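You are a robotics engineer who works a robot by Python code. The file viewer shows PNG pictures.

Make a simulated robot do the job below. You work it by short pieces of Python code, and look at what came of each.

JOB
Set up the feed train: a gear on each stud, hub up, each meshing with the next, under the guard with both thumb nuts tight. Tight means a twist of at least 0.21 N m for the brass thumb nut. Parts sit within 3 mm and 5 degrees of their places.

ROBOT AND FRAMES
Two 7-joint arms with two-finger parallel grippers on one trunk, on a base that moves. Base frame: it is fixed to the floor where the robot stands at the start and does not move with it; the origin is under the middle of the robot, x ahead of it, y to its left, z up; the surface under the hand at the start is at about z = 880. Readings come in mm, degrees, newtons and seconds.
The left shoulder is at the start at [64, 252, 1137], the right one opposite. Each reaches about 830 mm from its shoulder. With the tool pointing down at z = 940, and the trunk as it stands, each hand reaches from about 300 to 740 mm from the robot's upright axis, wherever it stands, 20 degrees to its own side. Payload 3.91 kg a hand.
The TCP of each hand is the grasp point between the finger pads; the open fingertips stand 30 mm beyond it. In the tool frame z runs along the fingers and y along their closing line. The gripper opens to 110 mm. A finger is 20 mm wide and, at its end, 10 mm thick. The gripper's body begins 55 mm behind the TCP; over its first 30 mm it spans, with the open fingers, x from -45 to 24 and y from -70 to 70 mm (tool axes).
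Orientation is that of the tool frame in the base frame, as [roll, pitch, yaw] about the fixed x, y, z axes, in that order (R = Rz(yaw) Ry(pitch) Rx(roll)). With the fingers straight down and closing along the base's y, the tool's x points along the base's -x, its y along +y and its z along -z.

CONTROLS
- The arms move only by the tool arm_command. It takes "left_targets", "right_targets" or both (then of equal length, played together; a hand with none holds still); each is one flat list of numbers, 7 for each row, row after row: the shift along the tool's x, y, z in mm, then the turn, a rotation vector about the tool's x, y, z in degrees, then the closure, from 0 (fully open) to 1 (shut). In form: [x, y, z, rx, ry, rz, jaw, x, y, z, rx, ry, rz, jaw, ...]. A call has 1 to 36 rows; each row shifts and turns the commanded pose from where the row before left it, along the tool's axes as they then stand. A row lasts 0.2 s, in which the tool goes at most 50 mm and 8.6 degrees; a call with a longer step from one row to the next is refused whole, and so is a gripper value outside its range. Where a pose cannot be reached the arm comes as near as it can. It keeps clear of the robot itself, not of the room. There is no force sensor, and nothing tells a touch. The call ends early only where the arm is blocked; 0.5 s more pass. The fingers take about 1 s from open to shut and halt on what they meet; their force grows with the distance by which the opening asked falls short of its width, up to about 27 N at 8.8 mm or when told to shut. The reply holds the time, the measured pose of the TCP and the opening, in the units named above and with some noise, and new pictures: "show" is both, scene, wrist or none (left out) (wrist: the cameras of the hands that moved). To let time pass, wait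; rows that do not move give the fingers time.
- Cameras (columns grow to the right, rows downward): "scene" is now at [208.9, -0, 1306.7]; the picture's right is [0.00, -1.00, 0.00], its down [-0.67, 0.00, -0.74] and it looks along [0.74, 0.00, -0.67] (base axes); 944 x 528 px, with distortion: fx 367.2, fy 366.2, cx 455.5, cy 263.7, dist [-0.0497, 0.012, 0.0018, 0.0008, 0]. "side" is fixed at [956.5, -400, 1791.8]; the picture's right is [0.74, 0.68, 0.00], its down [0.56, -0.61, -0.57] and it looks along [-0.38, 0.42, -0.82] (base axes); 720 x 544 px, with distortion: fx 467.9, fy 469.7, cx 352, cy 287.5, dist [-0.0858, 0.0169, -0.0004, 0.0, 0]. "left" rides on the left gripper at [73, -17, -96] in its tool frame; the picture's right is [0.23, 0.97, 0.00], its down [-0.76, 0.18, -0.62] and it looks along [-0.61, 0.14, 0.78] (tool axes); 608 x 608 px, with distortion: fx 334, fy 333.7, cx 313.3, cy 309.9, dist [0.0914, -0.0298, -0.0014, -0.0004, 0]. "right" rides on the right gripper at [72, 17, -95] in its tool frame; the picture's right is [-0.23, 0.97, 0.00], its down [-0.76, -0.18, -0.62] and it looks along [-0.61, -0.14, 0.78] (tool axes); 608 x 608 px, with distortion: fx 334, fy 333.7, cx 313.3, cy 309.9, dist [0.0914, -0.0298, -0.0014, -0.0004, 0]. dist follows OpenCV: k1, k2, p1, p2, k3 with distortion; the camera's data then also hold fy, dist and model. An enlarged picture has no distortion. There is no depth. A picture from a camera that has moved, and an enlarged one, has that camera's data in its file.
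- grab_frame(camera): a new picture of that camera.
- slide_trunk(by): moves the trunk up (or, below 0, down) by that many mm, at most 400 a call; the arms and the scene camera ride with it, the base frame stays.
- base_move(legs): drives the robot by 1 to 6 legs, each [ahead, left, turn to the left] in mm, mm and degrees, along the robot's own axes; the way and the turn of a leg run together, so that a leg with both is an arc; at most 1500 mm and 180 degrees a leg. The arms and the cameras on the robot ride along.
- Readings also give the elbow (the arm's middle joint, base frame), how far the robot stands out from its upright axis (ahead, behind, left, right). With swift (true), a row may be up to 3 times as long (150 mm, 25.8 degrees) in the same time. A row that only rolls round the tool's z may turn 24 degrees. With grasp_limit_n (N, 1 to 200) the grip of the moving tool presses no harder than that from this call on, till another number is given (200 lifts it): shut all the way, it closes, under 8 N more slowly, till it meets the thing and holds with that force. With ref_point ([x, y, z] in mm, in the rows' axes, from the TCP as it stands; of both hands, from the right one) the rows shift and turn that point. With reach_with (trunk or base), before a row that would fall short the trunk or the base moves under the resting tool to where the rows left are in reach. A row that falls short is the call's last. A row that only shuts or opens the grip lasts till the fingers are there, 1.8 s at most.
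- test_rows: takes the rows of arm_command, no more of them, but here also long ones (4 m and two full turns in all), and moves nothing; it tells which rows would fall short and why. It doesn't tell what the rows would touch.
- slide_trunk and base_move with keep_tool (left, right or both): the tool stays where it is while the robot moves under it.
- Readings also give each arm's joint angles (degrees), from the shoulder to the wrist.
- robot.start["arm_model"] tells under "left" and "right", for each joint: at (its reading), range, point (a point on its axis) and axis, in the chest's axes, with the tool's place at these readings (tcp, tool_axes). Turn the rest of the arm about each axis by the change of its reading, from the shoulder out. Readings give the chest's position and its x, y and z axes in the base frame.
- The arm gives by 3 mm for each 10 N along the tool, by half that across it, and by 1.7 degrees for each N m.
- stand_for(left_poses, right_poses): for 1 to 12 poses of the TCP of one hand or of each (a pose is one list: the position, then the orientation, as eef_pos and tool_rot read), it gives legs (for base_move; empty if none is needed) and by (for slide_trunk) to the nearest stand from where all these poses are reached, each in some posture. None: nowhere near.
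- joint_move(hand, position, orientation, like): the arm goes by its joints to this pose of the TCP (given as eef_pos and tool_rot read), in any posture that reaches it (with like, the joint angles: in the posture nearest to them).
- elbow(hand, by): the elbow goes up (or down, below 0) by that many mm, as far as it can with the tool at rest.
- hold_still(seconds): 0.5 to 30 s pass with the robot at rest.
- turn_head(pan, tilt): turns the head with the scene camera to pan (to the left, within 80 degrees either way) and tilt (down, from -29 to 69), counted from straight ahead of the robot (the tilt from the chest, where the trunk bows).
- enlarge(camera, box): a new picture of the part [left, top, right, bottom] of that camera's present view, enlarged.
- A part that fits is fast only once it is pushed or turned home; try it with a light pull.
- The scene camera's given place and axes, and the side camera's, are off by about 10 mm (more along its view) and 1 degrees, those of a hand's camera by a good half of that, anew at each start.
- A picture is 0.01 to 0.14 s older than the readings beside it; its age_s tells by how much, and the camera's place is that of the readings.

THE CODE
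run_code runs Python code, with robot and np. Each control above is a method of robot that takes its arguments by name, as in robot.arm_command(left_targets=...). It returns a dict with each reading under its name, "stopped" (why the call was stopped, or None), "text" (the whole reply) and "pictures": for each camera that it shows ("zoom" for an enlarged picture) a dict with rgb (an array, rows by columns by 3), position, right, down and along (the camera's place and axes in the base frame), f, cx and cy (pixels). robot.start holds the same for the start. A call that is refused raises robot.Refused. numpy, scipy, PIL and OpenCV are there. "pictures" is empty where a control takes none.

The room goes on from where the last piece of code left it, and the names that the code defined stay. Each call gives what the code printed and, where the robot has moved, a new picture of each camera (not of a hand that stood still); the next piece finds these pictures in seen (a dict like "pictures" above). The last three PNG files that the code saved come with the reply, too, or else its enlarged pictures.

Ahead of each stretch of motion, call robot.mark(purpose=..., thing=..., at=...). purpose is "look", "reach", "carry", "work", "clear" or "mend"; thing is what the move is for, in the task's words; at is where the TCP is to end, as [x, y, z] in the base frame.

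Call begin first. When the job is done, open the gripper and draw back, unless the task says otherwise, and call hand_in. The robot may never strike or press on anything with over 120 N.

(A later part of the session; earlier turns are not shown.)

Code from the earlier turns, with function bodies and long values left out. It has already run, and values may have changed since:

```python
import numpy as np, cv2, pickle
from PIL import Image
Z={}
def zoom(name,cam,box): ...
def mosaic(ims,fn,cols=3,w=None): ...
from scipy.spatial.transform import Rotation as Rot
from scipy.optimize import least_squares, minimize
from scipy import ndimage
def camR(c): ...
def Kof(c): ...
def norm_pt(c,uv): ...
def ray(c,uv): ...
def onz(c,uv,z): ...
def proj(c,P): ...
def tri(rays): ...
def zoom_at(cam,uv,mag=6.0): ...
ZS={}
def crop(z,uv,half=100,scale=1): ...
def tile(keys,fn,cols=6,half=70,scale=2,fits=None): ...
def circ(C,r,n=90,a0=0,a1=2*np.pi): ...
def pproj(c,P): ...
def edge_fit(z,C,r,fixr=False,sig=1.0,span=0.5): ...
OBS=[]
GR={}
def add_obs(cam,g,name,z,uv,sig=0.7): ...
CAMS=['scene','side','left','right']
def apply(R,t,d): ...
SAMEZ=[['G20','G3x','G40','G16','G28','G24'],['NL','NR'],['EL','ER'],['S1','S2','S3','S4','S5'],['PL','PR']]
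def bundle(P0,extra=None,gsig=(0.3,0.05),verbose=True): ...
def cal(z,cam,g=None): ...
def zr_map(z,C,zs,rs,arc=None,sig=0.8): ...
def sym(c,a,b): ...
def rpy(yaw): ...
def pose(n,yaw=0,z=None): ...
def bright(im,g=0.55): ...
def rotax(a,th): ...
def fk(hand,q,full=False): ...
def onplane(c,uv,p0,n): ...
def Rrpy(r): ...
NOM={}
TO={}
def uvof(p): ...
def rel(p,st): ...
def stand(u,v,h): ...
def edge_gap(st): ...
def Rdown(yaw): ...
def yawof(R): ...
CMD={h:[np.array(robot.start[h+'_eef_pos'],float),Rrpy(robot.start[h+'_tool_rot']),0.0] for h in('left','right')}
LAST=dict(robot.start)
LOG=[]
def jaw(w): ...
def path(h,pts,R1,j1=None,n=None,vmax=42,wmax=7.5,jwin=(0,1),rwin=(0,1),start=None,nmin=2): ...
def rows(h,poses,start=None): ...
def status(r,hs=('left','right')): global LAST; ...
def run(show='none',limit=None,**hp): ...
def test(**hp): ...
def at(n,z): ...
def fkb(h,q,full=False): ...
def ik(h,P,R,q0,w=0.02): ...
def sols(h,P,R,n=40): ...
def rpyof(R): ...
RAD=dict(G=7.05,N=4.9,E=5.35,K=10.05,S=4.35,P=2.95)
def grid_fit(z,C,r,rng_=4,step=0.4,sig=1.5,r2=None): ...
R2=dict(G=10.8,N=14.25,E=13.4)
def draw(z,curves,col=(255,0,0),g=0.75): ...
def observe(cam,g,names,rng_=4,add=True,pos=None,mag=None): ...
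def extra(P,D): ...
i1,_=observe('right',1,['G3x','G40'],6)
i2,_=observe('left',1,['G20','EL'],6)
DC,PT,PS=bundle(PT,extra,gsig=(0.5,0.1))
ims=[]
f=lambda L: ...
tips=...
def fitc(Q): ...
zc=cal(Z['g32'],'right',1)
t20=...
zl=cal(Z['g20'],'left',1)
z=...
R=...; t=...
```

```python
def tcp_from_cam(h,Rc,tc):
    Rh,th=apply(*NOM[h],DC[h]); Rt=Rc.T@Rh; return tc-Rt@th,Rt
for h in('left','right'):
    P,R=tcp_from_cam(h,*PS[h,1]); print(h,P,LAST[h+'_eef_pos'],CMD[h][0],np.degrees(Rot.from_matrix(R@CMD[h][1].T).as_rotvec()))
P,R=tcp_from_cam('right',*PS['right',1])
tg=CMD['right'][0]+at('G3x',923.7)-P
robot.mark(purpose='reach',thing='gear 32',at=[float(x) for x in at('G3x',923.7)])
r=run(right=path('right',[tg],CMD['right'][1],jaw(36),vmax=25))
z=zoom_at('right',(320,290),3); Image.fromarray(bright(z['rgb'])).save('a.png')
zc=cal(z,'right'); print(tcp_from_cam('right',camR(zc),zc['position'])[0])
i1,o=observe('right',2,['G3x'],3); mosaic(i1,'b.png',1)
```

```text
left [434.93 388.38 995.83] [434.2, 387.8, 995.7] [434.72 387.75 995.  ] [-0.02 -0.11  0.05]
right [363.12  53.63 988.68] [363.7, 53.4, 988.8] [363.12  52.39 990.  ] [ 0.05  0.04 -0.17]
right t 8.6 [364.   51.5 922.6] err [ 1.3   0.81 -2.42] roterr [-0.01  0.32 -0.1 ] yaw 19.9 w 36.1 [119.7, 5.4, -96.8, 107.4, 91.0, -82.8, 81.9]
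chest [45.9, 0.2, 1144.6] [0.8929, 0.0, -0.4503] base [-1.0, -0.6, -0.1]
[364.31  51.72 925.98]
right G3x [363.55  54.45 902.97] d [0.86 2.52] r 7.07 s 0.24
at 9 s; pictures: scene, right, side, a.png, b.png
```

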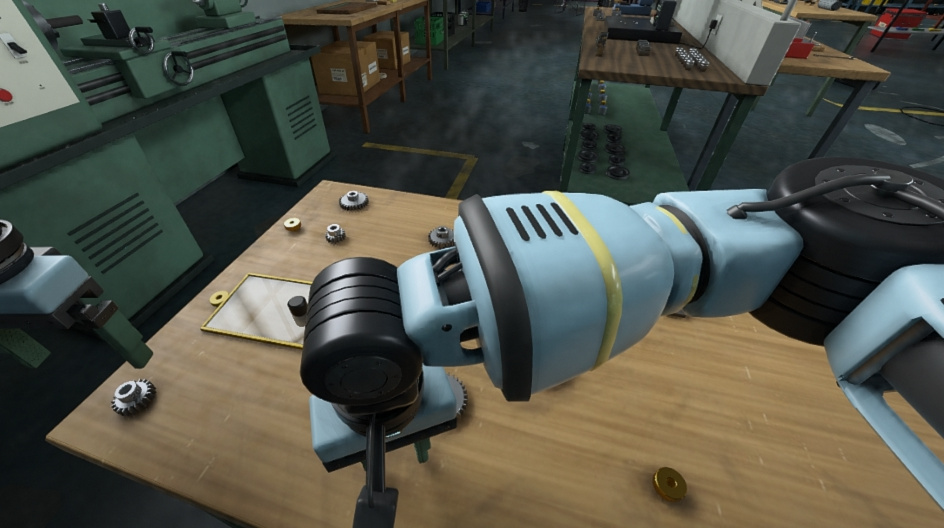

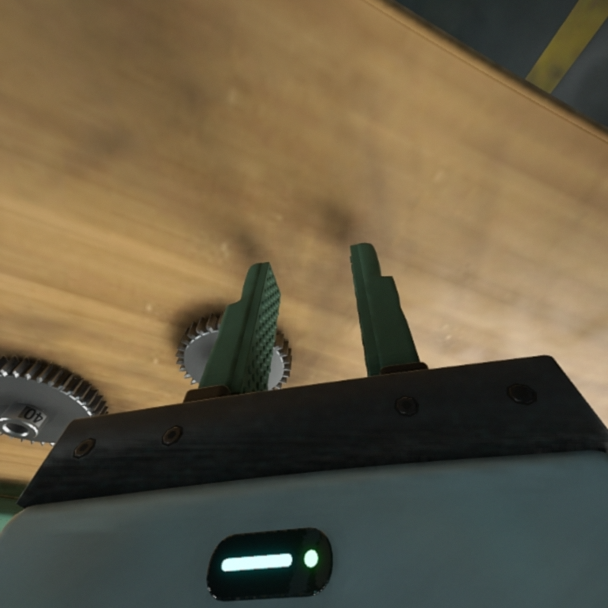

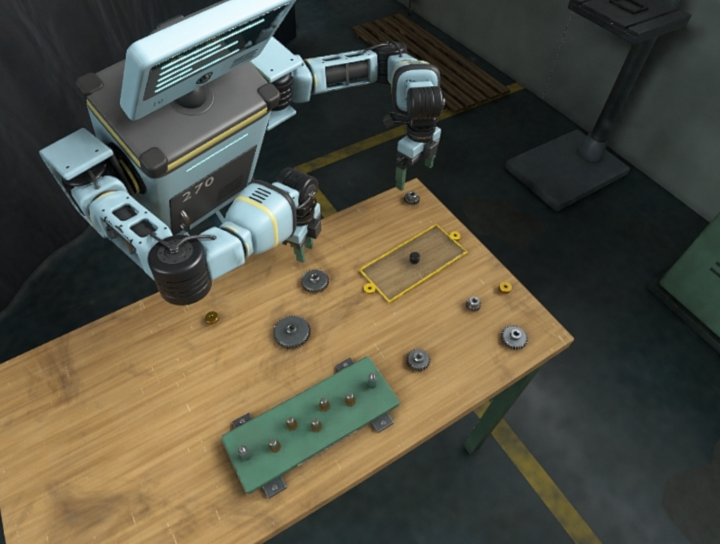

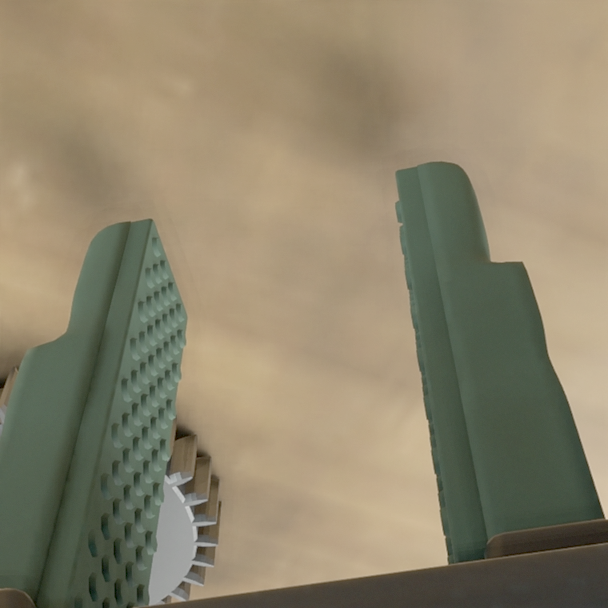

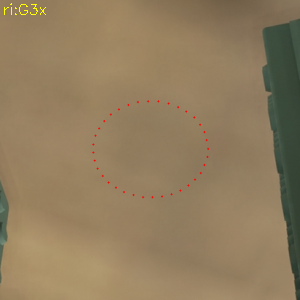

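```python
OBS[:]=[o for o in OBS if o[1]!=2]; GR.pop(('right',2),None)
print(LOG[-1]['text'])
zc=cal(seen['right'],'right'); print(tcp_from_cam('right',camR(zc),zc['position']), seen['right']['age_s'])
r=robot.hold_still(seconds=0.5); status(r)
z=robot.grab_frame(camera='right')['pictures']['right']; zc=cal(z,'right'); print(tcp_from_cam('right',camR(zc),zc['position']))
print(np.array(rows('right',path('right',[tg],CMD['right'][1],jaw(36),vmax=25,start=[at('G3x',990),Rdown(20),jaw(48)]))).reshape(-1,7))
z=zoom_at('side',(308,262),6); Z['mis']=z; zc=cal(z,'side',0)
Rt=CMD['right'][1]; Pt=np.array(r['right_eef_pos'])
cur=[np.array([Pt+Rt@np.array([x,s*y,30]) for x in(-10,10) for y in (18.5,28)]) for s in(-1,1)]
Image.fromarray(draw(zc,cur+[circ(at('G3x',891),34,32)])).save('a.png')
z=zoom_at('scene',(430,430),4); zc=cal(z,'scene'); Image.fromarray(draw(zc,cur+[circ(at('G3x',891),34,32)])).save('b.png')
```

```text
time: 8.6
left_eef_pos: [434.3, 387.7, 995.7]
left_tool_rot: [-179.8, 0.2, -179.8]
left_width: 109.7
left_joint angles: [101.3, 72.6, -63.2, 114.4, 90.8, -102.6, 40.9]
left_elbow: [185.0, 562.0, 1117.9]
right_eef_pos: [364.0, 51.5, 922.6]
right_tool_rot: [179.9, -0.3, -160.1]
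right_width: 36.1
right_joint angles: [119.7, 5.4, -96.8, 107.4, 91.0, -82.8, 81.9]
right_elbow: [397.2, -251.1, 1150.1]
right joints allow a turn about the tool's z of: [90.0, -250.0]
trunk travel left (down, up): [-400.0, 114.0]
robot x, y, heading: [-1.0, -0.6, -0.1]
stands out: [486.0, 291.0, 635.0, 319.0]
chest position: [45.9, 0.2, 1144.6]
chest axes: [[0.8929, 0.0, -0.4503], [0.0, 1.0, 0.0], [0.4503, 0.0, 0.8929]]
head pan, tilt: [0.0, 42.1]
(array([364.31,  51.72, 925.98]), array([[-0.94, -0.34, -0.  ],
       [-0.34,  0.94, -0.  ],
       [ 0.  , -0.  , -1.  ]])) 0.039
left t 9.1 [434.3 387.7 995.7] err [-0.42 -0.05  0.7 ] roterr [-0.2 -0.2  0.2] yaw 0.2 w 109.7 [101.3, 72.6, -63.2, 114.4, 90.8, -102.6, 40.9]
right t 9.1 [363.9  51.6 922.8] err [ 1.2   0.91 -2.22] roterr [ 0.12  0.26 -0.1 ] yaw 19.9 w 36.1 [119.7, 5.4, -96.8, 107.4, 91.0, -82.8, 81.9]
chest [45.9, 0.2, 1144.6] [0.8929, 0.0, -0.4503] base [-1.0, -0.6, -0.1]
(array([364.22,  51.76, 926.19]), array([[-0.94, -0.34, -0.  ],
       [-0.34,  0.94, -0.  ],
       [ 0.  ,  0.  , -1.  ]]))
[[ -0.35   0.97 -54.15   0.     0.    -0.     0.58]
 [  0.14  -0.39  21.66  -0.    -0.     0.     0.62]
 [  0.14  -0.39  21.66  -0.    -0.     0.     0.65]
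 [  0.07  -0.19  10.83  -0.    -0.     0.     0.67]]
at 9 s; pictures: scene, side, a.png, b.png
```

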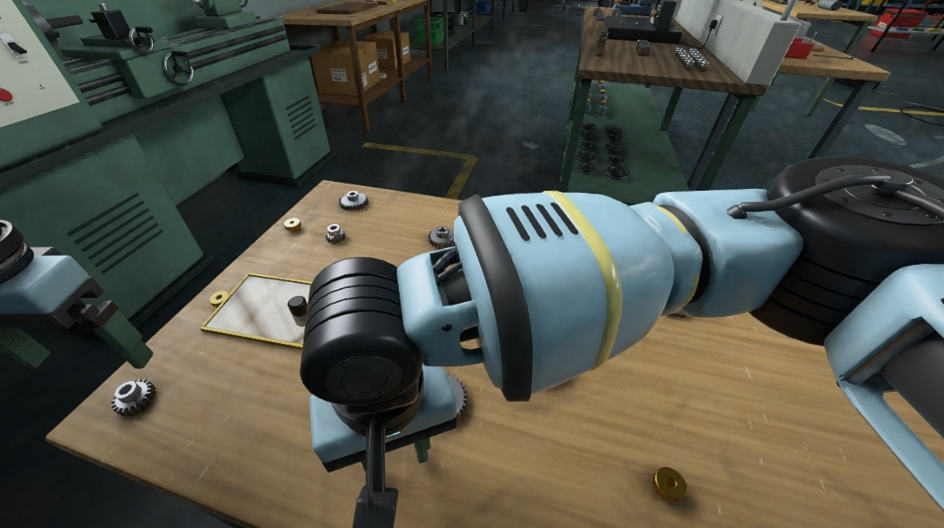

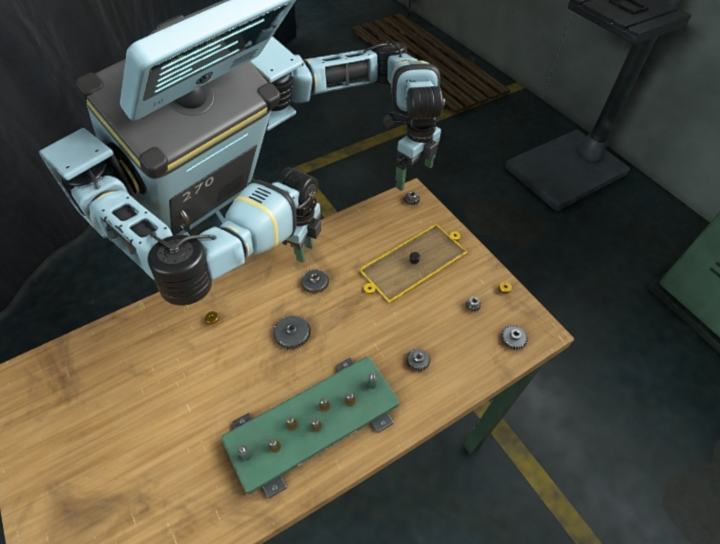

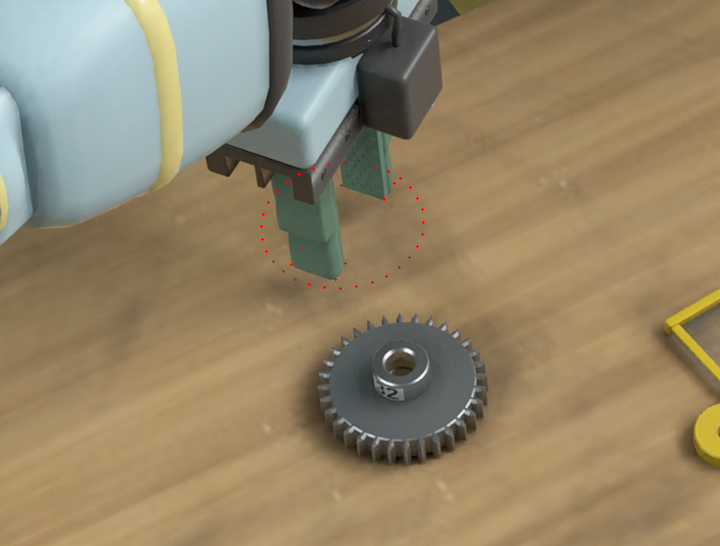

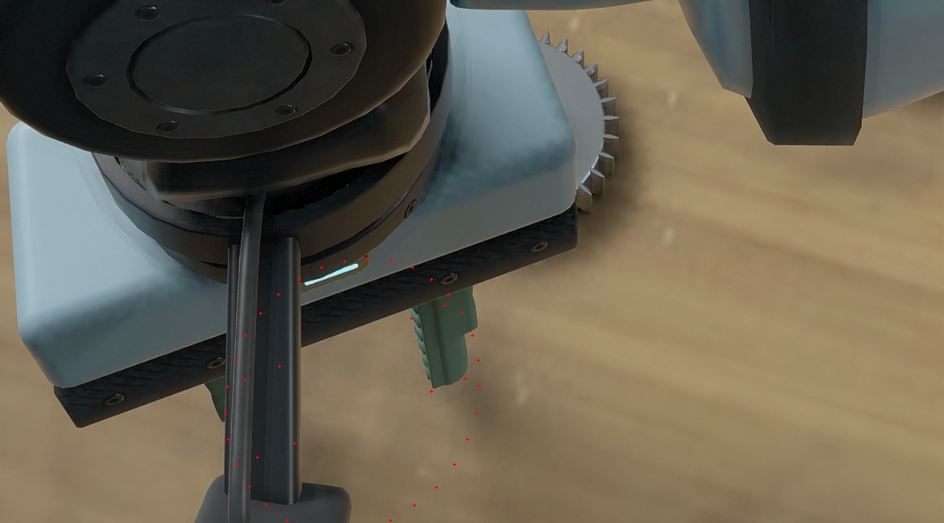

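```python
def fkr(h,r):
    P,A=fk(h,r[h+'_joint angles']); C=np.array(r['chest axes']).T; return C@P+r['chest position']
for r in [robot.start]+LOG:
    print('right',fkr('right',r),r['right_eef_pos'],'left',fkr('left',r),r['left_eef_pos'])
zc=cal(Z['mis'],'side',0); g32=onz(zc,(401,360),903); print(g32)
i1,o=observe('side',0,['G3x'],3,add=False,pos={'G3x':g32}); g32=o['G3x'][0]
i2,o=observe('right',2,['G40'],6,add=False)
i3,o=observe('side',0,['G40','G20','G24','G16','G28','NR','NL','K'],3,add=False)
mosaic(i1+i2+i3,'a.png',5)
```

```text
right [ 358.9   -67.21 1219.62] [359.1, -67.4, 1219.4] left [ 427.72  308.59 1242.82] [428.0, 307.9, 1241.8]
right [ 358.89  -67.84 1218.18] [359.0, -67.3, 1219.4] left [433.76 387.64 994.59] [433.9, 387.7, 995.9]
right [363.02  53.82 987.34] [363.7, 53.4, 988.8] left [434.59 388.2  993.77] [434.2, 387.8, 995.7]
right [364.23  51.4  921.7 ] [364.0, 51.5, 922.6] left [434.59 388.2  993.77] [434.3, 387.7, 995.7]
[438.41  13.56 903.  ]
side G3x [438.37  12.48 903.  ] d [-0.04 -1.08] r 6.99 s 1.57
right G40 [ 506.73 -124.34  902.97] d [ 5.99 -3.56] r 7.35 s 1.57
side G40 [ 500.83 -120.85  902.97] d [ 0.09 -0.06] r 7.16 s 1.52
side G20 [434.84 389.3  902.98] d [-0.22 -0.23] r 6.98 s 1.59
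side G24 [752.04  17.26 902.95] d [-0.36 -0.04] r 7.04 s 1.44
side G16 [758.82 215.76 902.96] d [0.21 0.02] r 6.70 s 1.76
side G28 [876.78 206.52 902.99] d [0.03 0.06] r 6.95 s 2.13
side NR [ 341.25 -223.7   893.75] d [0.02 0.11] r 4.98 s 1.43
side NL [788.84 305.96 893.75] d [ 0.02 -0.05] r 4.52 s 2.28
side K [575.29 223.87 907.18] d [-0.08  0.12] r 10.12 s 1.12
at 9 s; pictures: a.png
```

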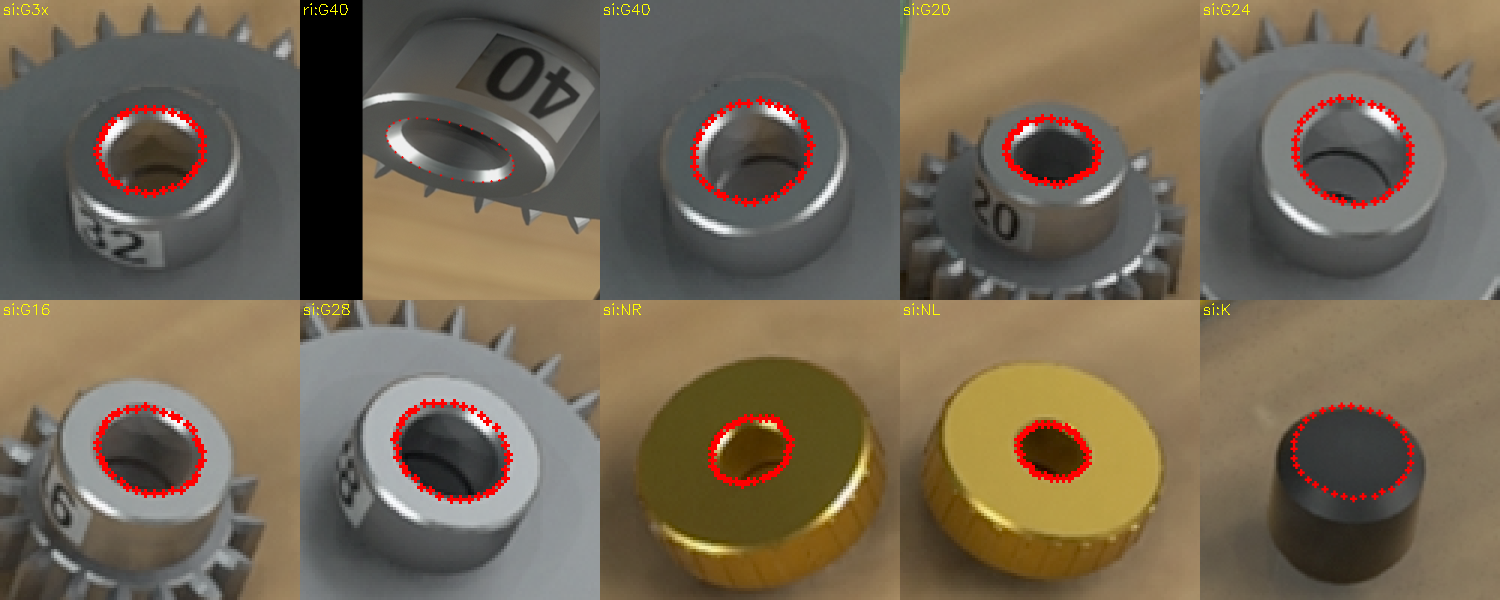

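```python
for h in ('left','right'):
    c=robot.grab_frame(camera=h)['pictures'][h]; Rt=Rrpy(LAST[h+'_tool_rot'])
    print(h,c['position'],GR[h,1][1],Rt.T@(c['position']-LAST[h+'_eef_pos']),np.degrees(Rot.from_matrix(camR(c)@Rt@NOM[h][0].T).as_rotvec()))
ims=[]
for s,uv in [(False,(262,288)),(True,(370,268))]:
    z=zoom_at('right',uv); Z['tip3','right',s]=z; ims.append(bright(z['rgb'],0.7))
    R,t=apply(*NOM['right'],DC['right']); c=dict(z); c['right'],c['down'],c['along']=R; c['position']=t
    print(pproj(c,[[9.5,(1 if s else -1)*18.6,30],[-9.9,(1 if s else -1)*18.6,30]]))
mosaic(ims,'a.png',2)
```

```text
left [ 362.5  371.3 1091.9] [ 362.4  371.4 1091.9] [ 71.52 -16.49 -96.39] [-0.03 -0.01 -0.23]
right [ 290.3   43.1 1021.2] [ 289.2   44.7 1083.4] [ 72.44  17.4  -98.09] [0.15 0.14 0.08]
[[347.42 146.8 ]
 [418.33 346.92]]
[[183.86 172.78]
 [221.51 387.3 ]]
at 9 s; pictures: a.png
```

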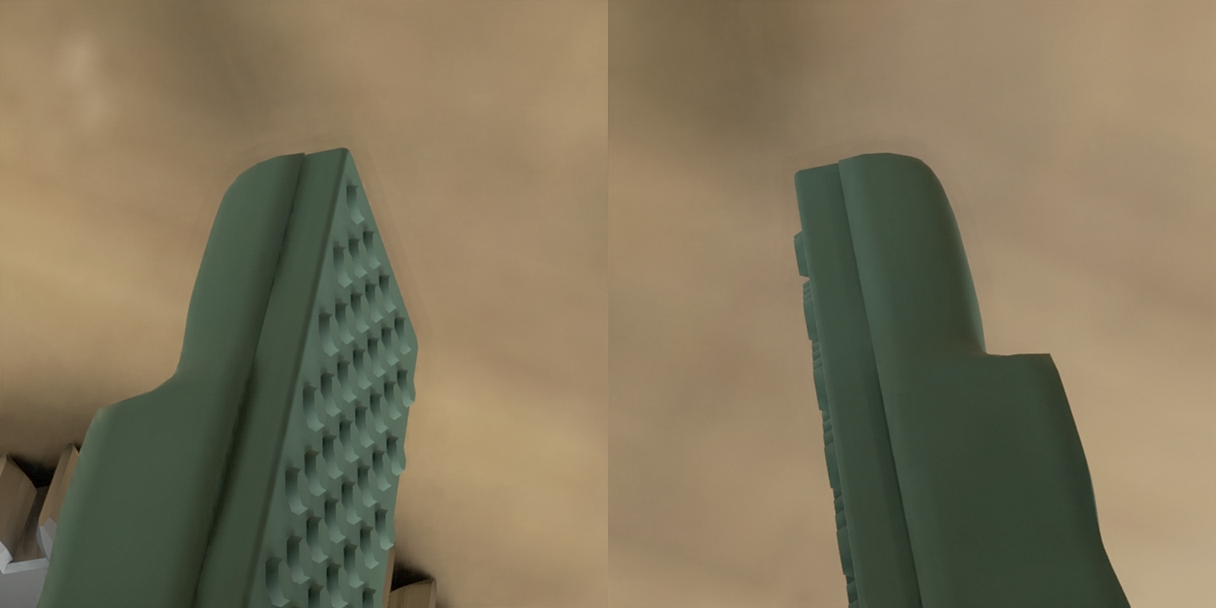

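```python
def handcam(z,h,r=None,raw=False):
    """picture with the camera's pose taken from the TCP reading"""
    r=r or LAST; Rt=Rrpy(r[h+'_tool_rot']); Pt=np.array(r[h+'_eef_pos'])
    Rn,tn=NOM[h]; Rc=Rn@Rt.T; tc=Pt+Rt@tn
    dr=Rot.from_matrix(camR(z)@Rc.T).as_rotvec(); Rc=Rot.from_rotvec(dr*0.4).as_matrix()@Rc; tc=tc+0.2*(np.array(z['position'])-tc)
    z=dict(z); z['right'],z['down'],z['along']=Rc; z['position']=tc
    return z if raw else cal(z,h)
def toolcam(z,h):
    R,t=apply(*NOM[h],DC[h]); z=dict(z); z['right'],z['down'],z['along']=R; z['position']=t; return z
def circ_e(r,h,n):
    a=np.linspace(0,2*np.pi,n,endpoint=False); return np.c_[r*np.cos(a),r*np.sin(a),0*a+h],np.c_[-np.sin(a),np.cos(a),0*a]
def gear_model(N):
    parts=[circ_e(7.0,0,60),circ_e(10.8,0,80)]
    a=(np.arange(N)[:,None]+np.array([0.3,0.5,0.7]))*2*np.pi/N; a=a.ravel()
    parts.append((np.c_[(N-2.95)*np.cos(a),(N-2.95)*np.sin(a),0*a-12],np.c_[-np.sin(a),np.cos(a),0*a]))
    for k in range(N):
        a=2*np.pi*k/N; e=np.array([np.cos(a),np.sin(a),0]); t=np.array([-np.sin(a),np.cos(a),0])
        for rr,hw,sl in [(N-2,0.52,0.05),(N-0.6,0.55,-0.04),(N+0.7,0.4,-0.17),(N+1.6,0.22,-0.2)]:
            for s in(-1,1): parts.append(((e*rr+t*hw*s+[0,0,-12])[None],(e+t*sl*s)[None]))
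    return np.vstack([p[0] for p in parts]),np.vstack([p[1] for p in parts])
def finger_mask(z,h,w):
    c=toolcam(z,h); m=np.ones(z['rgb'].shape[:2],np.uint8)
    for s in(-1,1):
        for z0,z1,th in[(12,30.5,11),(-55,14,17)]:
            B=np.array([[x,s*y,zz] for x in(-10.5,10.5) for y in(w/2-0.5,w/2+th) for zz in(z0,z1)])
            cv2.fillConvexPoly(m,cv2.convexHull(np.round(pproj(c,B)).astype(np.int32)),0)
    B=np.array([[x,y,zz] for x in(-45,25) for y in(-70,70) for zz in(-54,-60)])
    cv2.fillConvexPoly(m,cv2.convexHull(np.round(pproj(c,B)).astype(np.int32)),0)
    return m
class Edge:
    def __init__(s,z,mask=None):
        s.z=z; s.mask=mask; s.im={}; s.base=np.sqrt(z['rgb'].astype(np.float32)); s.R=camR(z)
    def grad(s,sig):
        if sig not in s.im:
            gx=np.stack([ndimage.gaussian_filter(s.base[...,k],sig,order=(0,1)) for k in range(3)],-1)
            gy=np.stack([ndimage.gaussian_filter(s.base[...,k],sig,order=(1,0)) for k in range(3)],-1)
            s.im[sig]=(gx.astype(np.float32),gy.astype(np.float32))
        return s.im[sig]
    def pp(s,P):
        X=(P-s.z['position'])@s.R.T; return X[:,:2]/X[:,2:]*s.z['f']+[s.z['cx'],s.z['cy']]
    def vis(s,P):
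        p=np.round(s.pp(P)).astype(int); H,W=s.base.shape[:2]; ok=(p[:,0]>3)&(p[:,0]<W-4)&(p[:,1]>3)&(p[:,1]<H-4)
        if s.mask is not None: ok&=s.mask[p[:,1].clip(0,H-1),p[:,0].clip(0,W-1)]>0
        return ok
    def score(s,P,T,sig):
        gx,gy=s.grad(sig); p=s.pp(P); t=s.pp(P+T*0.05)-p; t/=np.linalg.norm(t,axis=1)[:,None]
        def sm(g): return np.stack([ndimage.map_coordinates(g[...,k],[p[:,1],p[:,0]],order=1,mode='nearest') for k in range(3)],1)
        g=np.linalg.norm(sm(gx)*t[:,1:]-sm(gy)*t[:,:1],axis=1); return np.sqrt(g*sig+0.01).mean()
def nm(f,x0,steps):
    x0=np.array(x0,float); return minimize(f,x0,method='Nelder-Mead',options=dict(initial_simplex=x0+np.vstack([np.zeros(len(x0)),np.diag(steps)]),xatol=0.004,fatol=1e-6,maxfev=900))
def fit_gear(z,N,C,mask=None,rng_=3,freez=True,tilt=False,R0=np.eye(3)):
    """C: hub top centre; returns centre, tooth phase (deg), tilt, score, picture"""
    E=Edge(z,mask); M,T=gear_model(N); C=np.array(C,float); pitch=360/N
    def world(c,ph,tl=(0,0)):
        R=Rot.from_rotvec(np.radians([tl[0],tl[1],0])).as_matrix()@R0@Rot.from_euler('z',ph,degrees=True).as_matrix(); return M@R.T+c,T@R.T
    def sc(c,ph,sig,sel,tl=(0,0)):
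        P,Tt=world(c,ph,tl); return E.score(P[sel],Tt[sel],sig)
    hub=np.arange(len(M))<140; v=E.vis(world(C,0)[0]); px=z['f']/((C-z['position'])@z['along'])
    s1=round(max(1.0,px*0.22),1); s2=round(max(0.8,px*0.09),1)
    g=np.arange(-rng_,rng_+.01,0.4); C=max((C+[a,b,0] for a in g for b in g),key=lambda c:sc(c,0,s1,v&hub))
    C=C+np.r_[nm(lambda x:-sc(C+np.r_[x,0],0,s2,v&hub),[0,0],[.2,.2]).x,0]
    d=(C-z['position']); d=d/abs(d[2]); v=E.vis(world(C,0)[0])
    k,ph=max(((k,p) for k in (np.arange(-4,4.1,1) if freez else [0]) for p in np.arange(0,pitch,pitch/24)),key=lambda q:sc(C+d*q[0],q[1],s2,E.vis(world(C,q[1])[0])))
    C=C+d*k; v=E.vis(world(C,ph)[0])
    def un(x): return C+[x[0],x[1],0]+(d*x[3] if freez else 0),ph+x[2],(x[4:6] if tilt else (0,0))
    def f(x):
        c,p,tl=un(x); return -sc(c,p,s2,v,tl)
    st=[.1,.1,.3]+([.6] if freez or tilt else [])+([.5,.5] if tilt else []); s=nm(f,np.zeros(len(st)),st); s=nm(f,s.x,np.array(st)/2)
    c,p,tl=un(s.x); im=bright(z['rgb'],0.75).copy()
    for a in E.pp(world(c,p,tl)[0][v]): im[int(round(a[1]))%im.shape[0],int(round(a[0]))%im.shape[1]]=(255,0,0)
    return c,p%pitch,np.array(tl),-s.fun,im
import time
t0=time.time()
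a=fit_gear(cal(Z['g32'],'right',1),32,PT['G3x']); print(a[:4]); b=fit_gear(cal(Z['g20'],'left',1),20,PT['G20']); print(b[:4],time.time()-t0)
a2=fit_gear(cal(Z['g32'],'right',1),32,PT['G3x'],tilt=True); print(a2[:4])
c=fit_gear(cal(Z['mis'],'side',0),32,g32,freez=False,rng_=1); print(c[:4])
mosaic([a[4],b[4],c[4]],'a.png',3)
```

```text
(array([362.68,  51.89, 903.06]), np.float64(7.565089931741936), array([0, 0]), np.float64(1.0834431999450722))
(array([434.16, 389.38, 905.37]), np.float64(8.096435932168895), array([0, 0]), np.float64(1.1140961779909992)) 1.8084347248077393
(array([362.68,  51.91, 903.04]), np.float64(7.536000876456276), array([-0.14, -0.12]), np.float64(1.0872028250738621))
(array([438.48,  12.67, 903.  ]), np.float64(2.806830723785773), array([0, 0]), np.float64(0.9737075356989354))
at 9 s; pictures: none, as the robot has not moved
```

View /workdir/runs/start0/a.png

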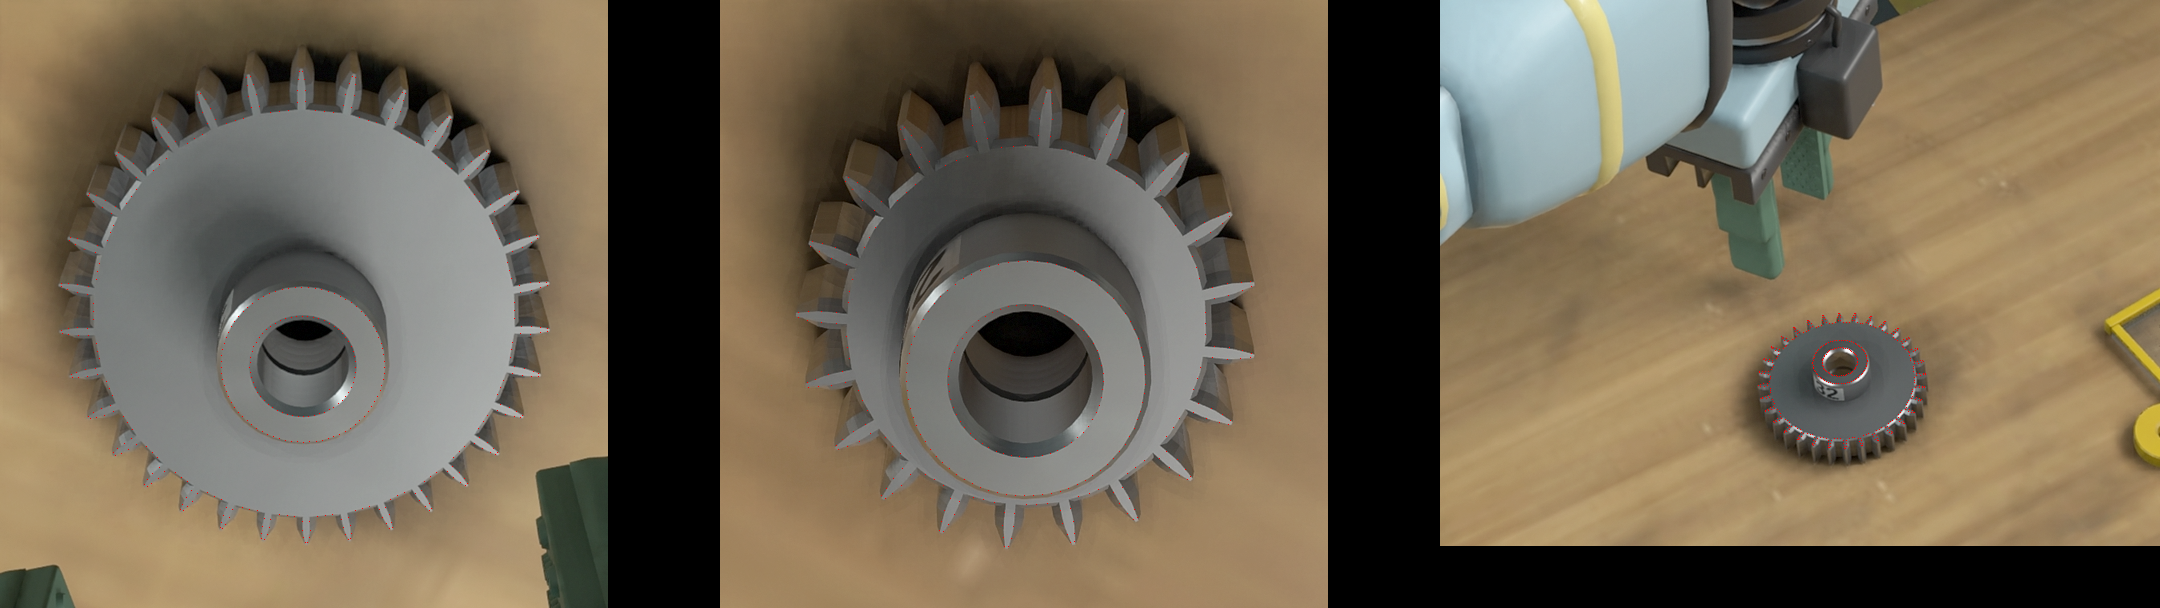

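```python
for k,o in enumerate(OBS):
    if o[2]=='G3x': OBS[k]=(o[0],o[1],'G3xold')+o[3:]
SAMEZ[0].append('G3xold'); PT['G3xold']=PT['G3x'].copy(); PT['G32']=np.array([438.5,12.7,903.0]); SAMEZ[0].append('G32')
robot.mark(purpose='mend',thing='gear 32',at=[438.5,12.7,924.0])
P=CMD['right'][0]
r=run(right=path('right',[[P[0]+6,P[1]-3,968],at('G32',965)],Rdown(20),jaw(46),vmax=28))
def look_gear(h,N,C,freez=True,rng_=3,tilt=False,fn='a.png'):
    base=handcam(robot.grab_frame(camera=h)['pictures'][h],h); C=np.array(C,float); Cd=C-[0,0,10]
    dist=(Cd-base['position'])@base['along']; m=float(np.clip(608/(334*2.35*(N+4)/dist),1.5,6))
    z0=zoom_at(h,proj(base,Cd)[0],m); z=handcam(z0,h)
    c,p,tl,s,im=fit_gear(z,N,C,finger_mask(z0,h,LAST[h+'_width']),rng_,freez,tilt)
    if fn: Image.fromarray(im).save(fn)
    Rt=Rrpy(LAST[h+'_tool_rot']); Pt,Rt=tcp_from_cam(h,camR(z),z['position'])
    print(h,'gear',N,c,'phase %.2f'%p,'tilt',tl,'score %.2f'%s,'| tcp',Pt,'yaw %.2f'%yawof(Rt),'gear-tcp',c-Pt,'in tool',Rt.T@(c-Pt))
    return dict(c=c,ph=p,tilt=tl,tcp=Pt,R=Rt,im=im,z0=z0,z=z,s=s)
g=look_gear('right',32,PT['G32'])
```

```text
right t 11.0 [441.4  11.2 964.2] err [ 2.9 -1.5 -0.8] roterr [ 0.13 -0.06 -0.2 ] yaw 19.8 w 46.4 [123.8, 12.3, -94.6, 99.6, 96.2, -85.7, 67.0]
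chest [48.1, 0.1, 1144.3] [0.8919, 0.0, -0.4522] base [-1.0, -0.6, -0.1]
right gear 32 [439.65  12.55 903.31] phase 2.55 tilt [0 0] score 1.06 | tcp [441.07  11.25 964.15] yaw 19.79 gear-tcp [ -1.42   1.3  -60.84] in tool [ 0.98  1.56 60.84]
at 11 s; pictures: scene, right, side, a.png
```

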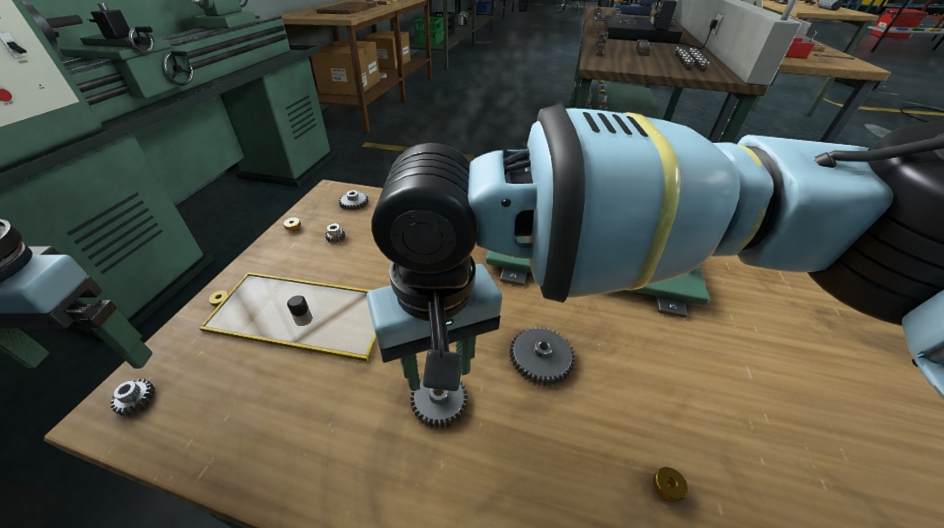

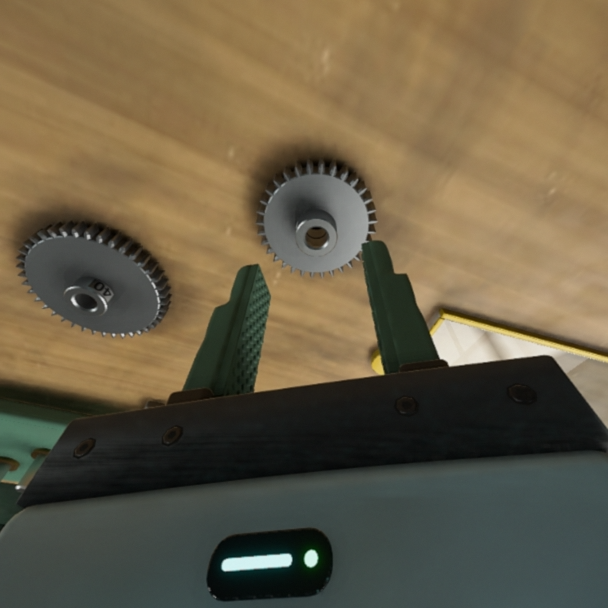

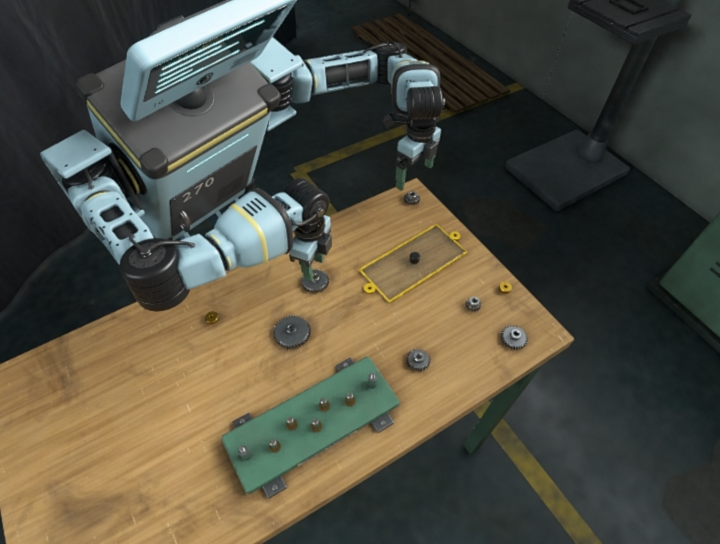

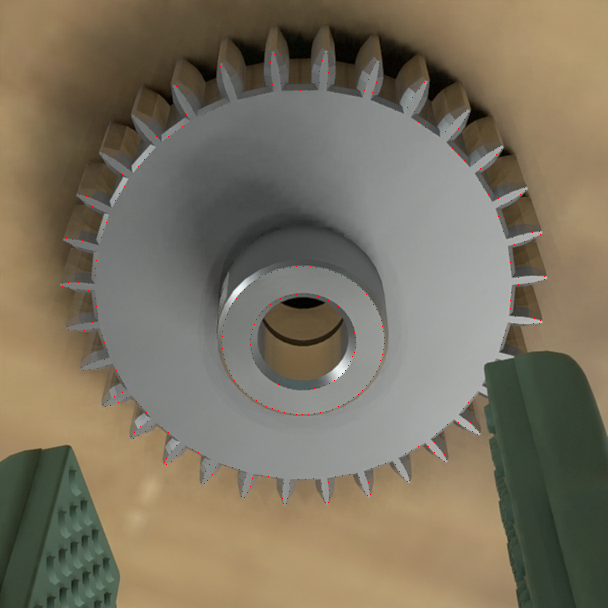

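```python
d=g['c']-g['tcp']+[0,0,21.0]
r=run(right=path('right',[CMD['right'][0]+d],CMD['right'][1],jaw(38),vmax=11))
g=look_gear('right',32,g['c'])
```

```text
right t 12.8 [436.9  11.6 924.7] err [-0.18 -2.4  -0.46] roterr [0. 0. 0.] yaw 20.0 w 38.3 [120.1, 11.8, -97.1, 99.8, 92.0, -83.1, 67.7]
chest [48.1, 0.1, 1144.3] [0.8919, 0.0, -0.4522] base [-1.0, -0.6, -0.1]
right gear 32 [437.56  11.96 903.16] phase 2.64 tilt [0 0] score 1.00 | tcp [436.92  12.19 924.82] yaw 19.96 gear-tcp [  0.63  -0.23 -21.66] in tool [-0.51 -0.45 21.66]
at 13 s; pictures: scene, right, side, a.png
```

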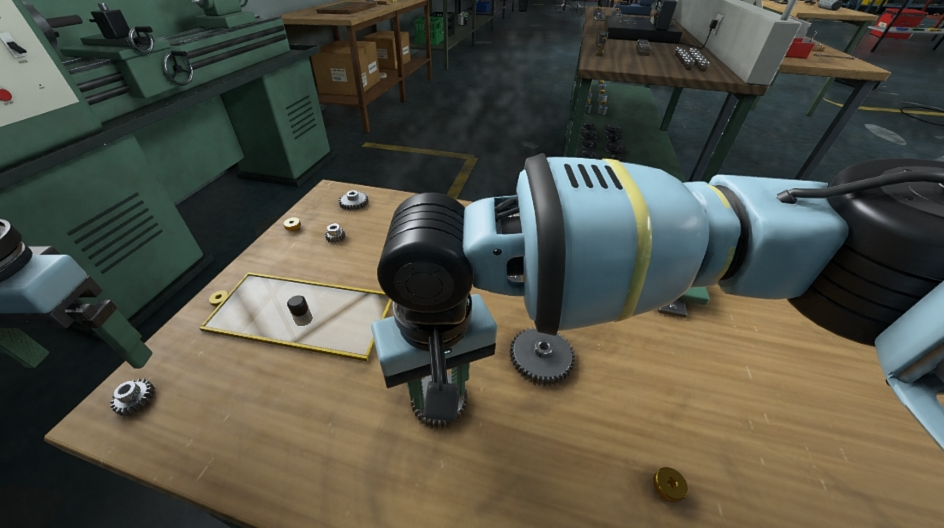

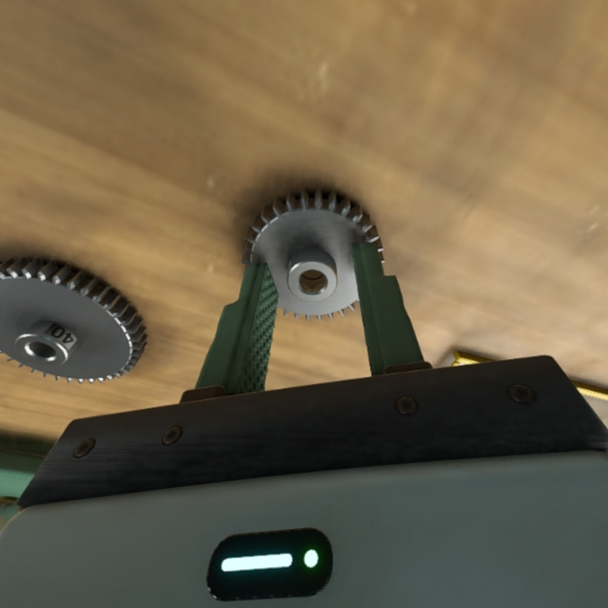

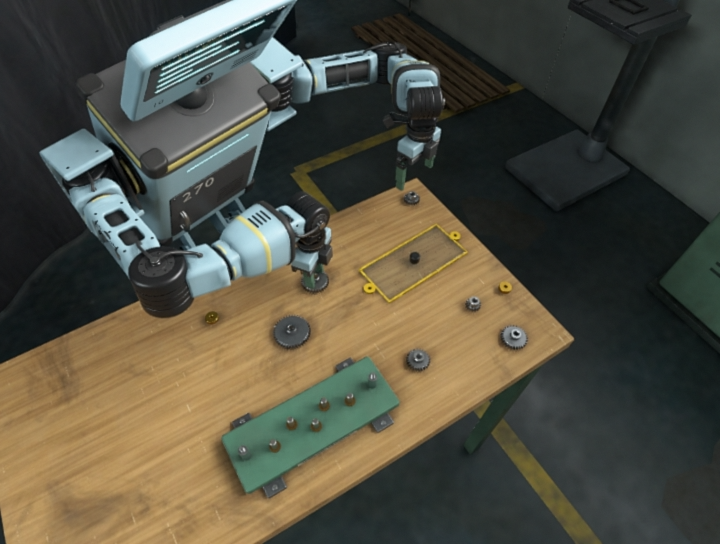

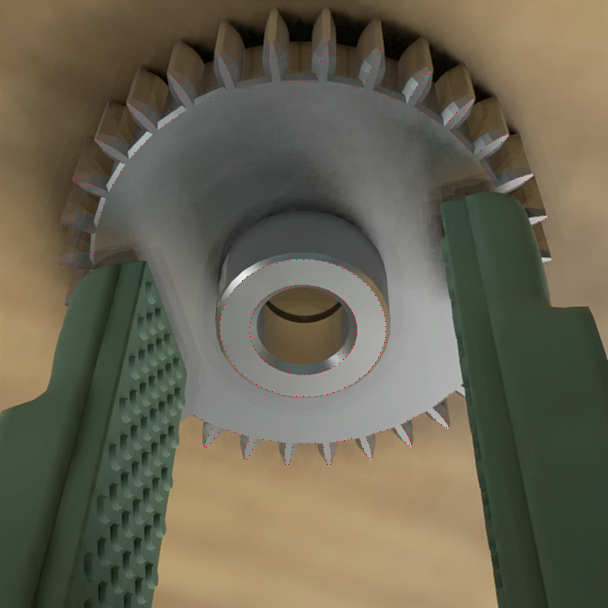

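```python
def grip(h,j,d=(0,0,0),limit=None,extra_rows=1):
    P,R,_=CMD[h]; P1=P+np.array(d,float)
    return run(limit=limit,**{h:[[P1,R,j]]*(1+extra_rows)})
r=grip('right',1.0,(0.3,0,-1.2),extra_rows=2)
assert 18<r['right_width']<26
robot.mark(purpose='carry',thing='gear 32',at=[float(x) for x in at('S4',958)])
r=run(right=path('right',[CMD['right'][0]+[0,0,45],CMD['right'][0]+[25,-45,95]],Rdown(20),vmax=28))
g=look_gear('right',32,np.array(r['right_eef_pos'])-[0,0,20.5],tilt=True); H32=g
```

```text
right t 13.5 [437.8  12.9 925.1] err [ 0.42 -1.1   1.14] roterr [0. 0. 0.] yaw 20.0 w 22.4 [120.0, 11.6, -97.1, 99.4, 92.0, -83.2, 67.6]
chest [47.8, -0.1, 1144.4] [0.8921, 0.0, -0.4519] base [-1.0, -0.6, -0.1]
right t 15.6 [ 464.   -32.8 1017.7] err [ 1.62 -1.8  -1.26] roterr [0.09 0.03 0.  ] yaw 20.0 w 22.3 [126.6, 18.7, -90.2, 99.1, 99.9, -91.4, 60.5]
chest [45.6, -0.1, 1148.0] [0.8944, 0.0, -0.4473] base [-1.0, -0.6, -0.1]
right gear 32 [464.3  -32.55 996.32] phase 2.87 tilt [ 0.08 -0.31] score 1.08 | tcp [ 463.78  -32.74 1018.07] yaw 19.96 gear-tcp [  0.52   0.18 -21.75] in tool [-0.53 -0.03 21.75]
at 16 s; pictures: scene, right, side, a.png
```

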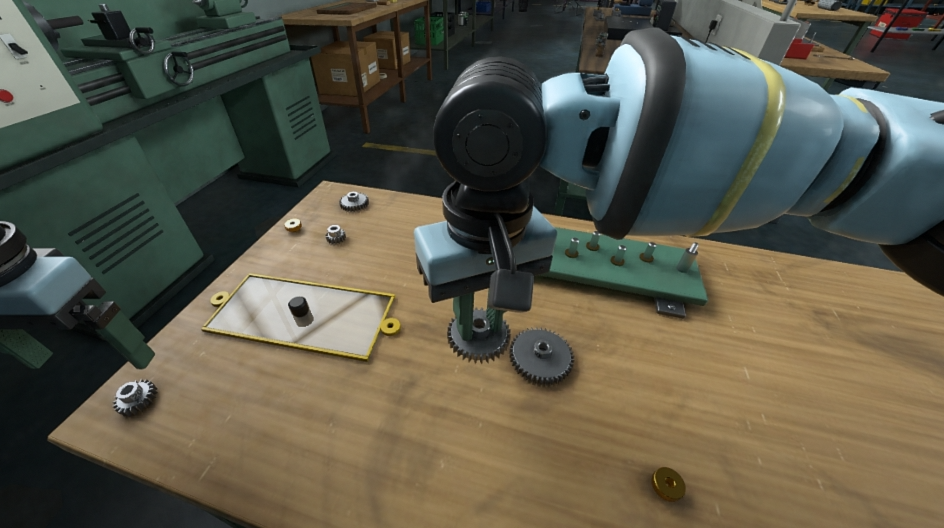

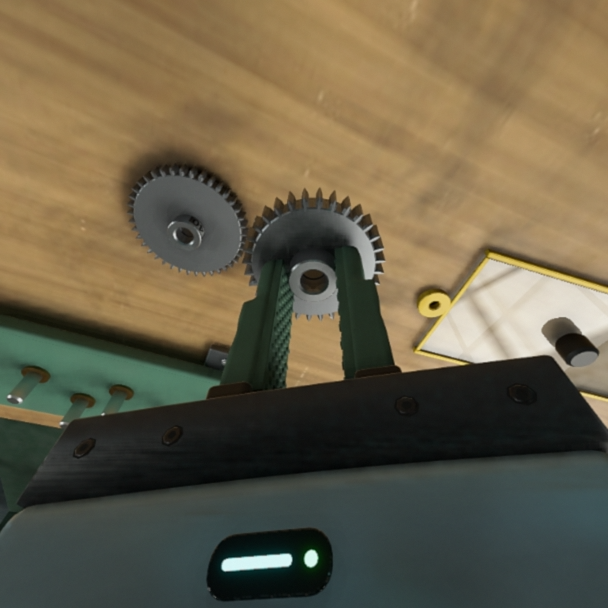

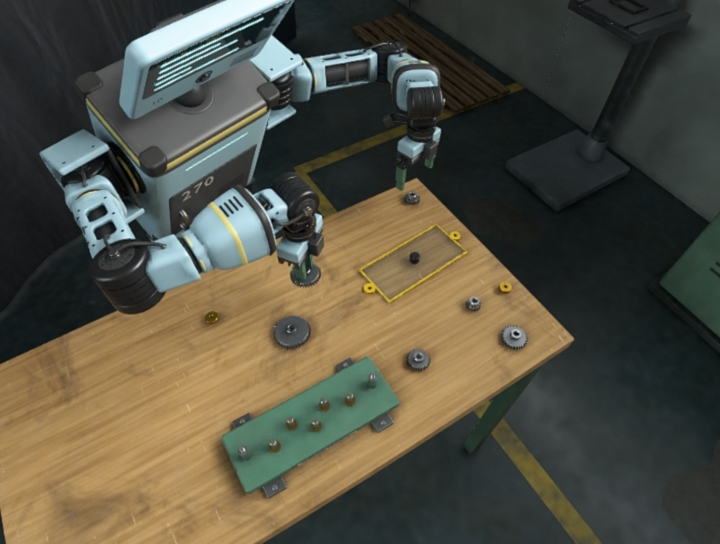

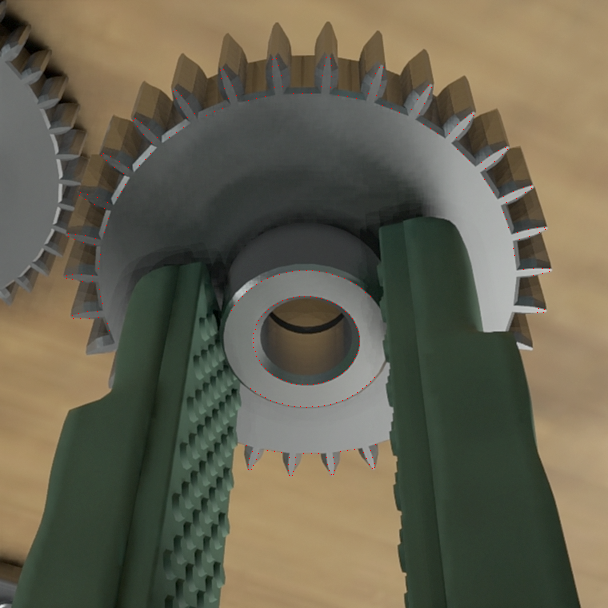

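```python
base=cal(robot.grab_frame(camera='scene')['pictures']['scene'],'scene')
z0=zoom_at('scene',proj(base,H32['c']-[0,0,8])[0],6); z=cal(z0,'scene')
c_,p_,tl,s,im=fit_gear(z,32,H32['c'],None,4,True); print(c_,p_,s)
Rt=H32['R']; big=cv2.resize(im,None,fx=2,fy=2,interpolation=cv2.INTER_CUBIC)
for sgn in(-1,1):
    for gap,col in[(0,(255,0,0)),(2,(255,255,0)),(4,(0,255,255))]:
        q=pproj(z,c_+Rt@np.array([9.5+0.53,sgn*11.8,12-gap]))[0]*2+.5; cv2.circle(big,(int(q[0]),int(q[1])),2,col,-1)
Image.fromarray(big[:,400:1500]).save('b.png')
```

```text
[462.84 -32.11 997.93] 2.868462535767011 0.8428719970818327
at 16 s; pictures: b.png
```

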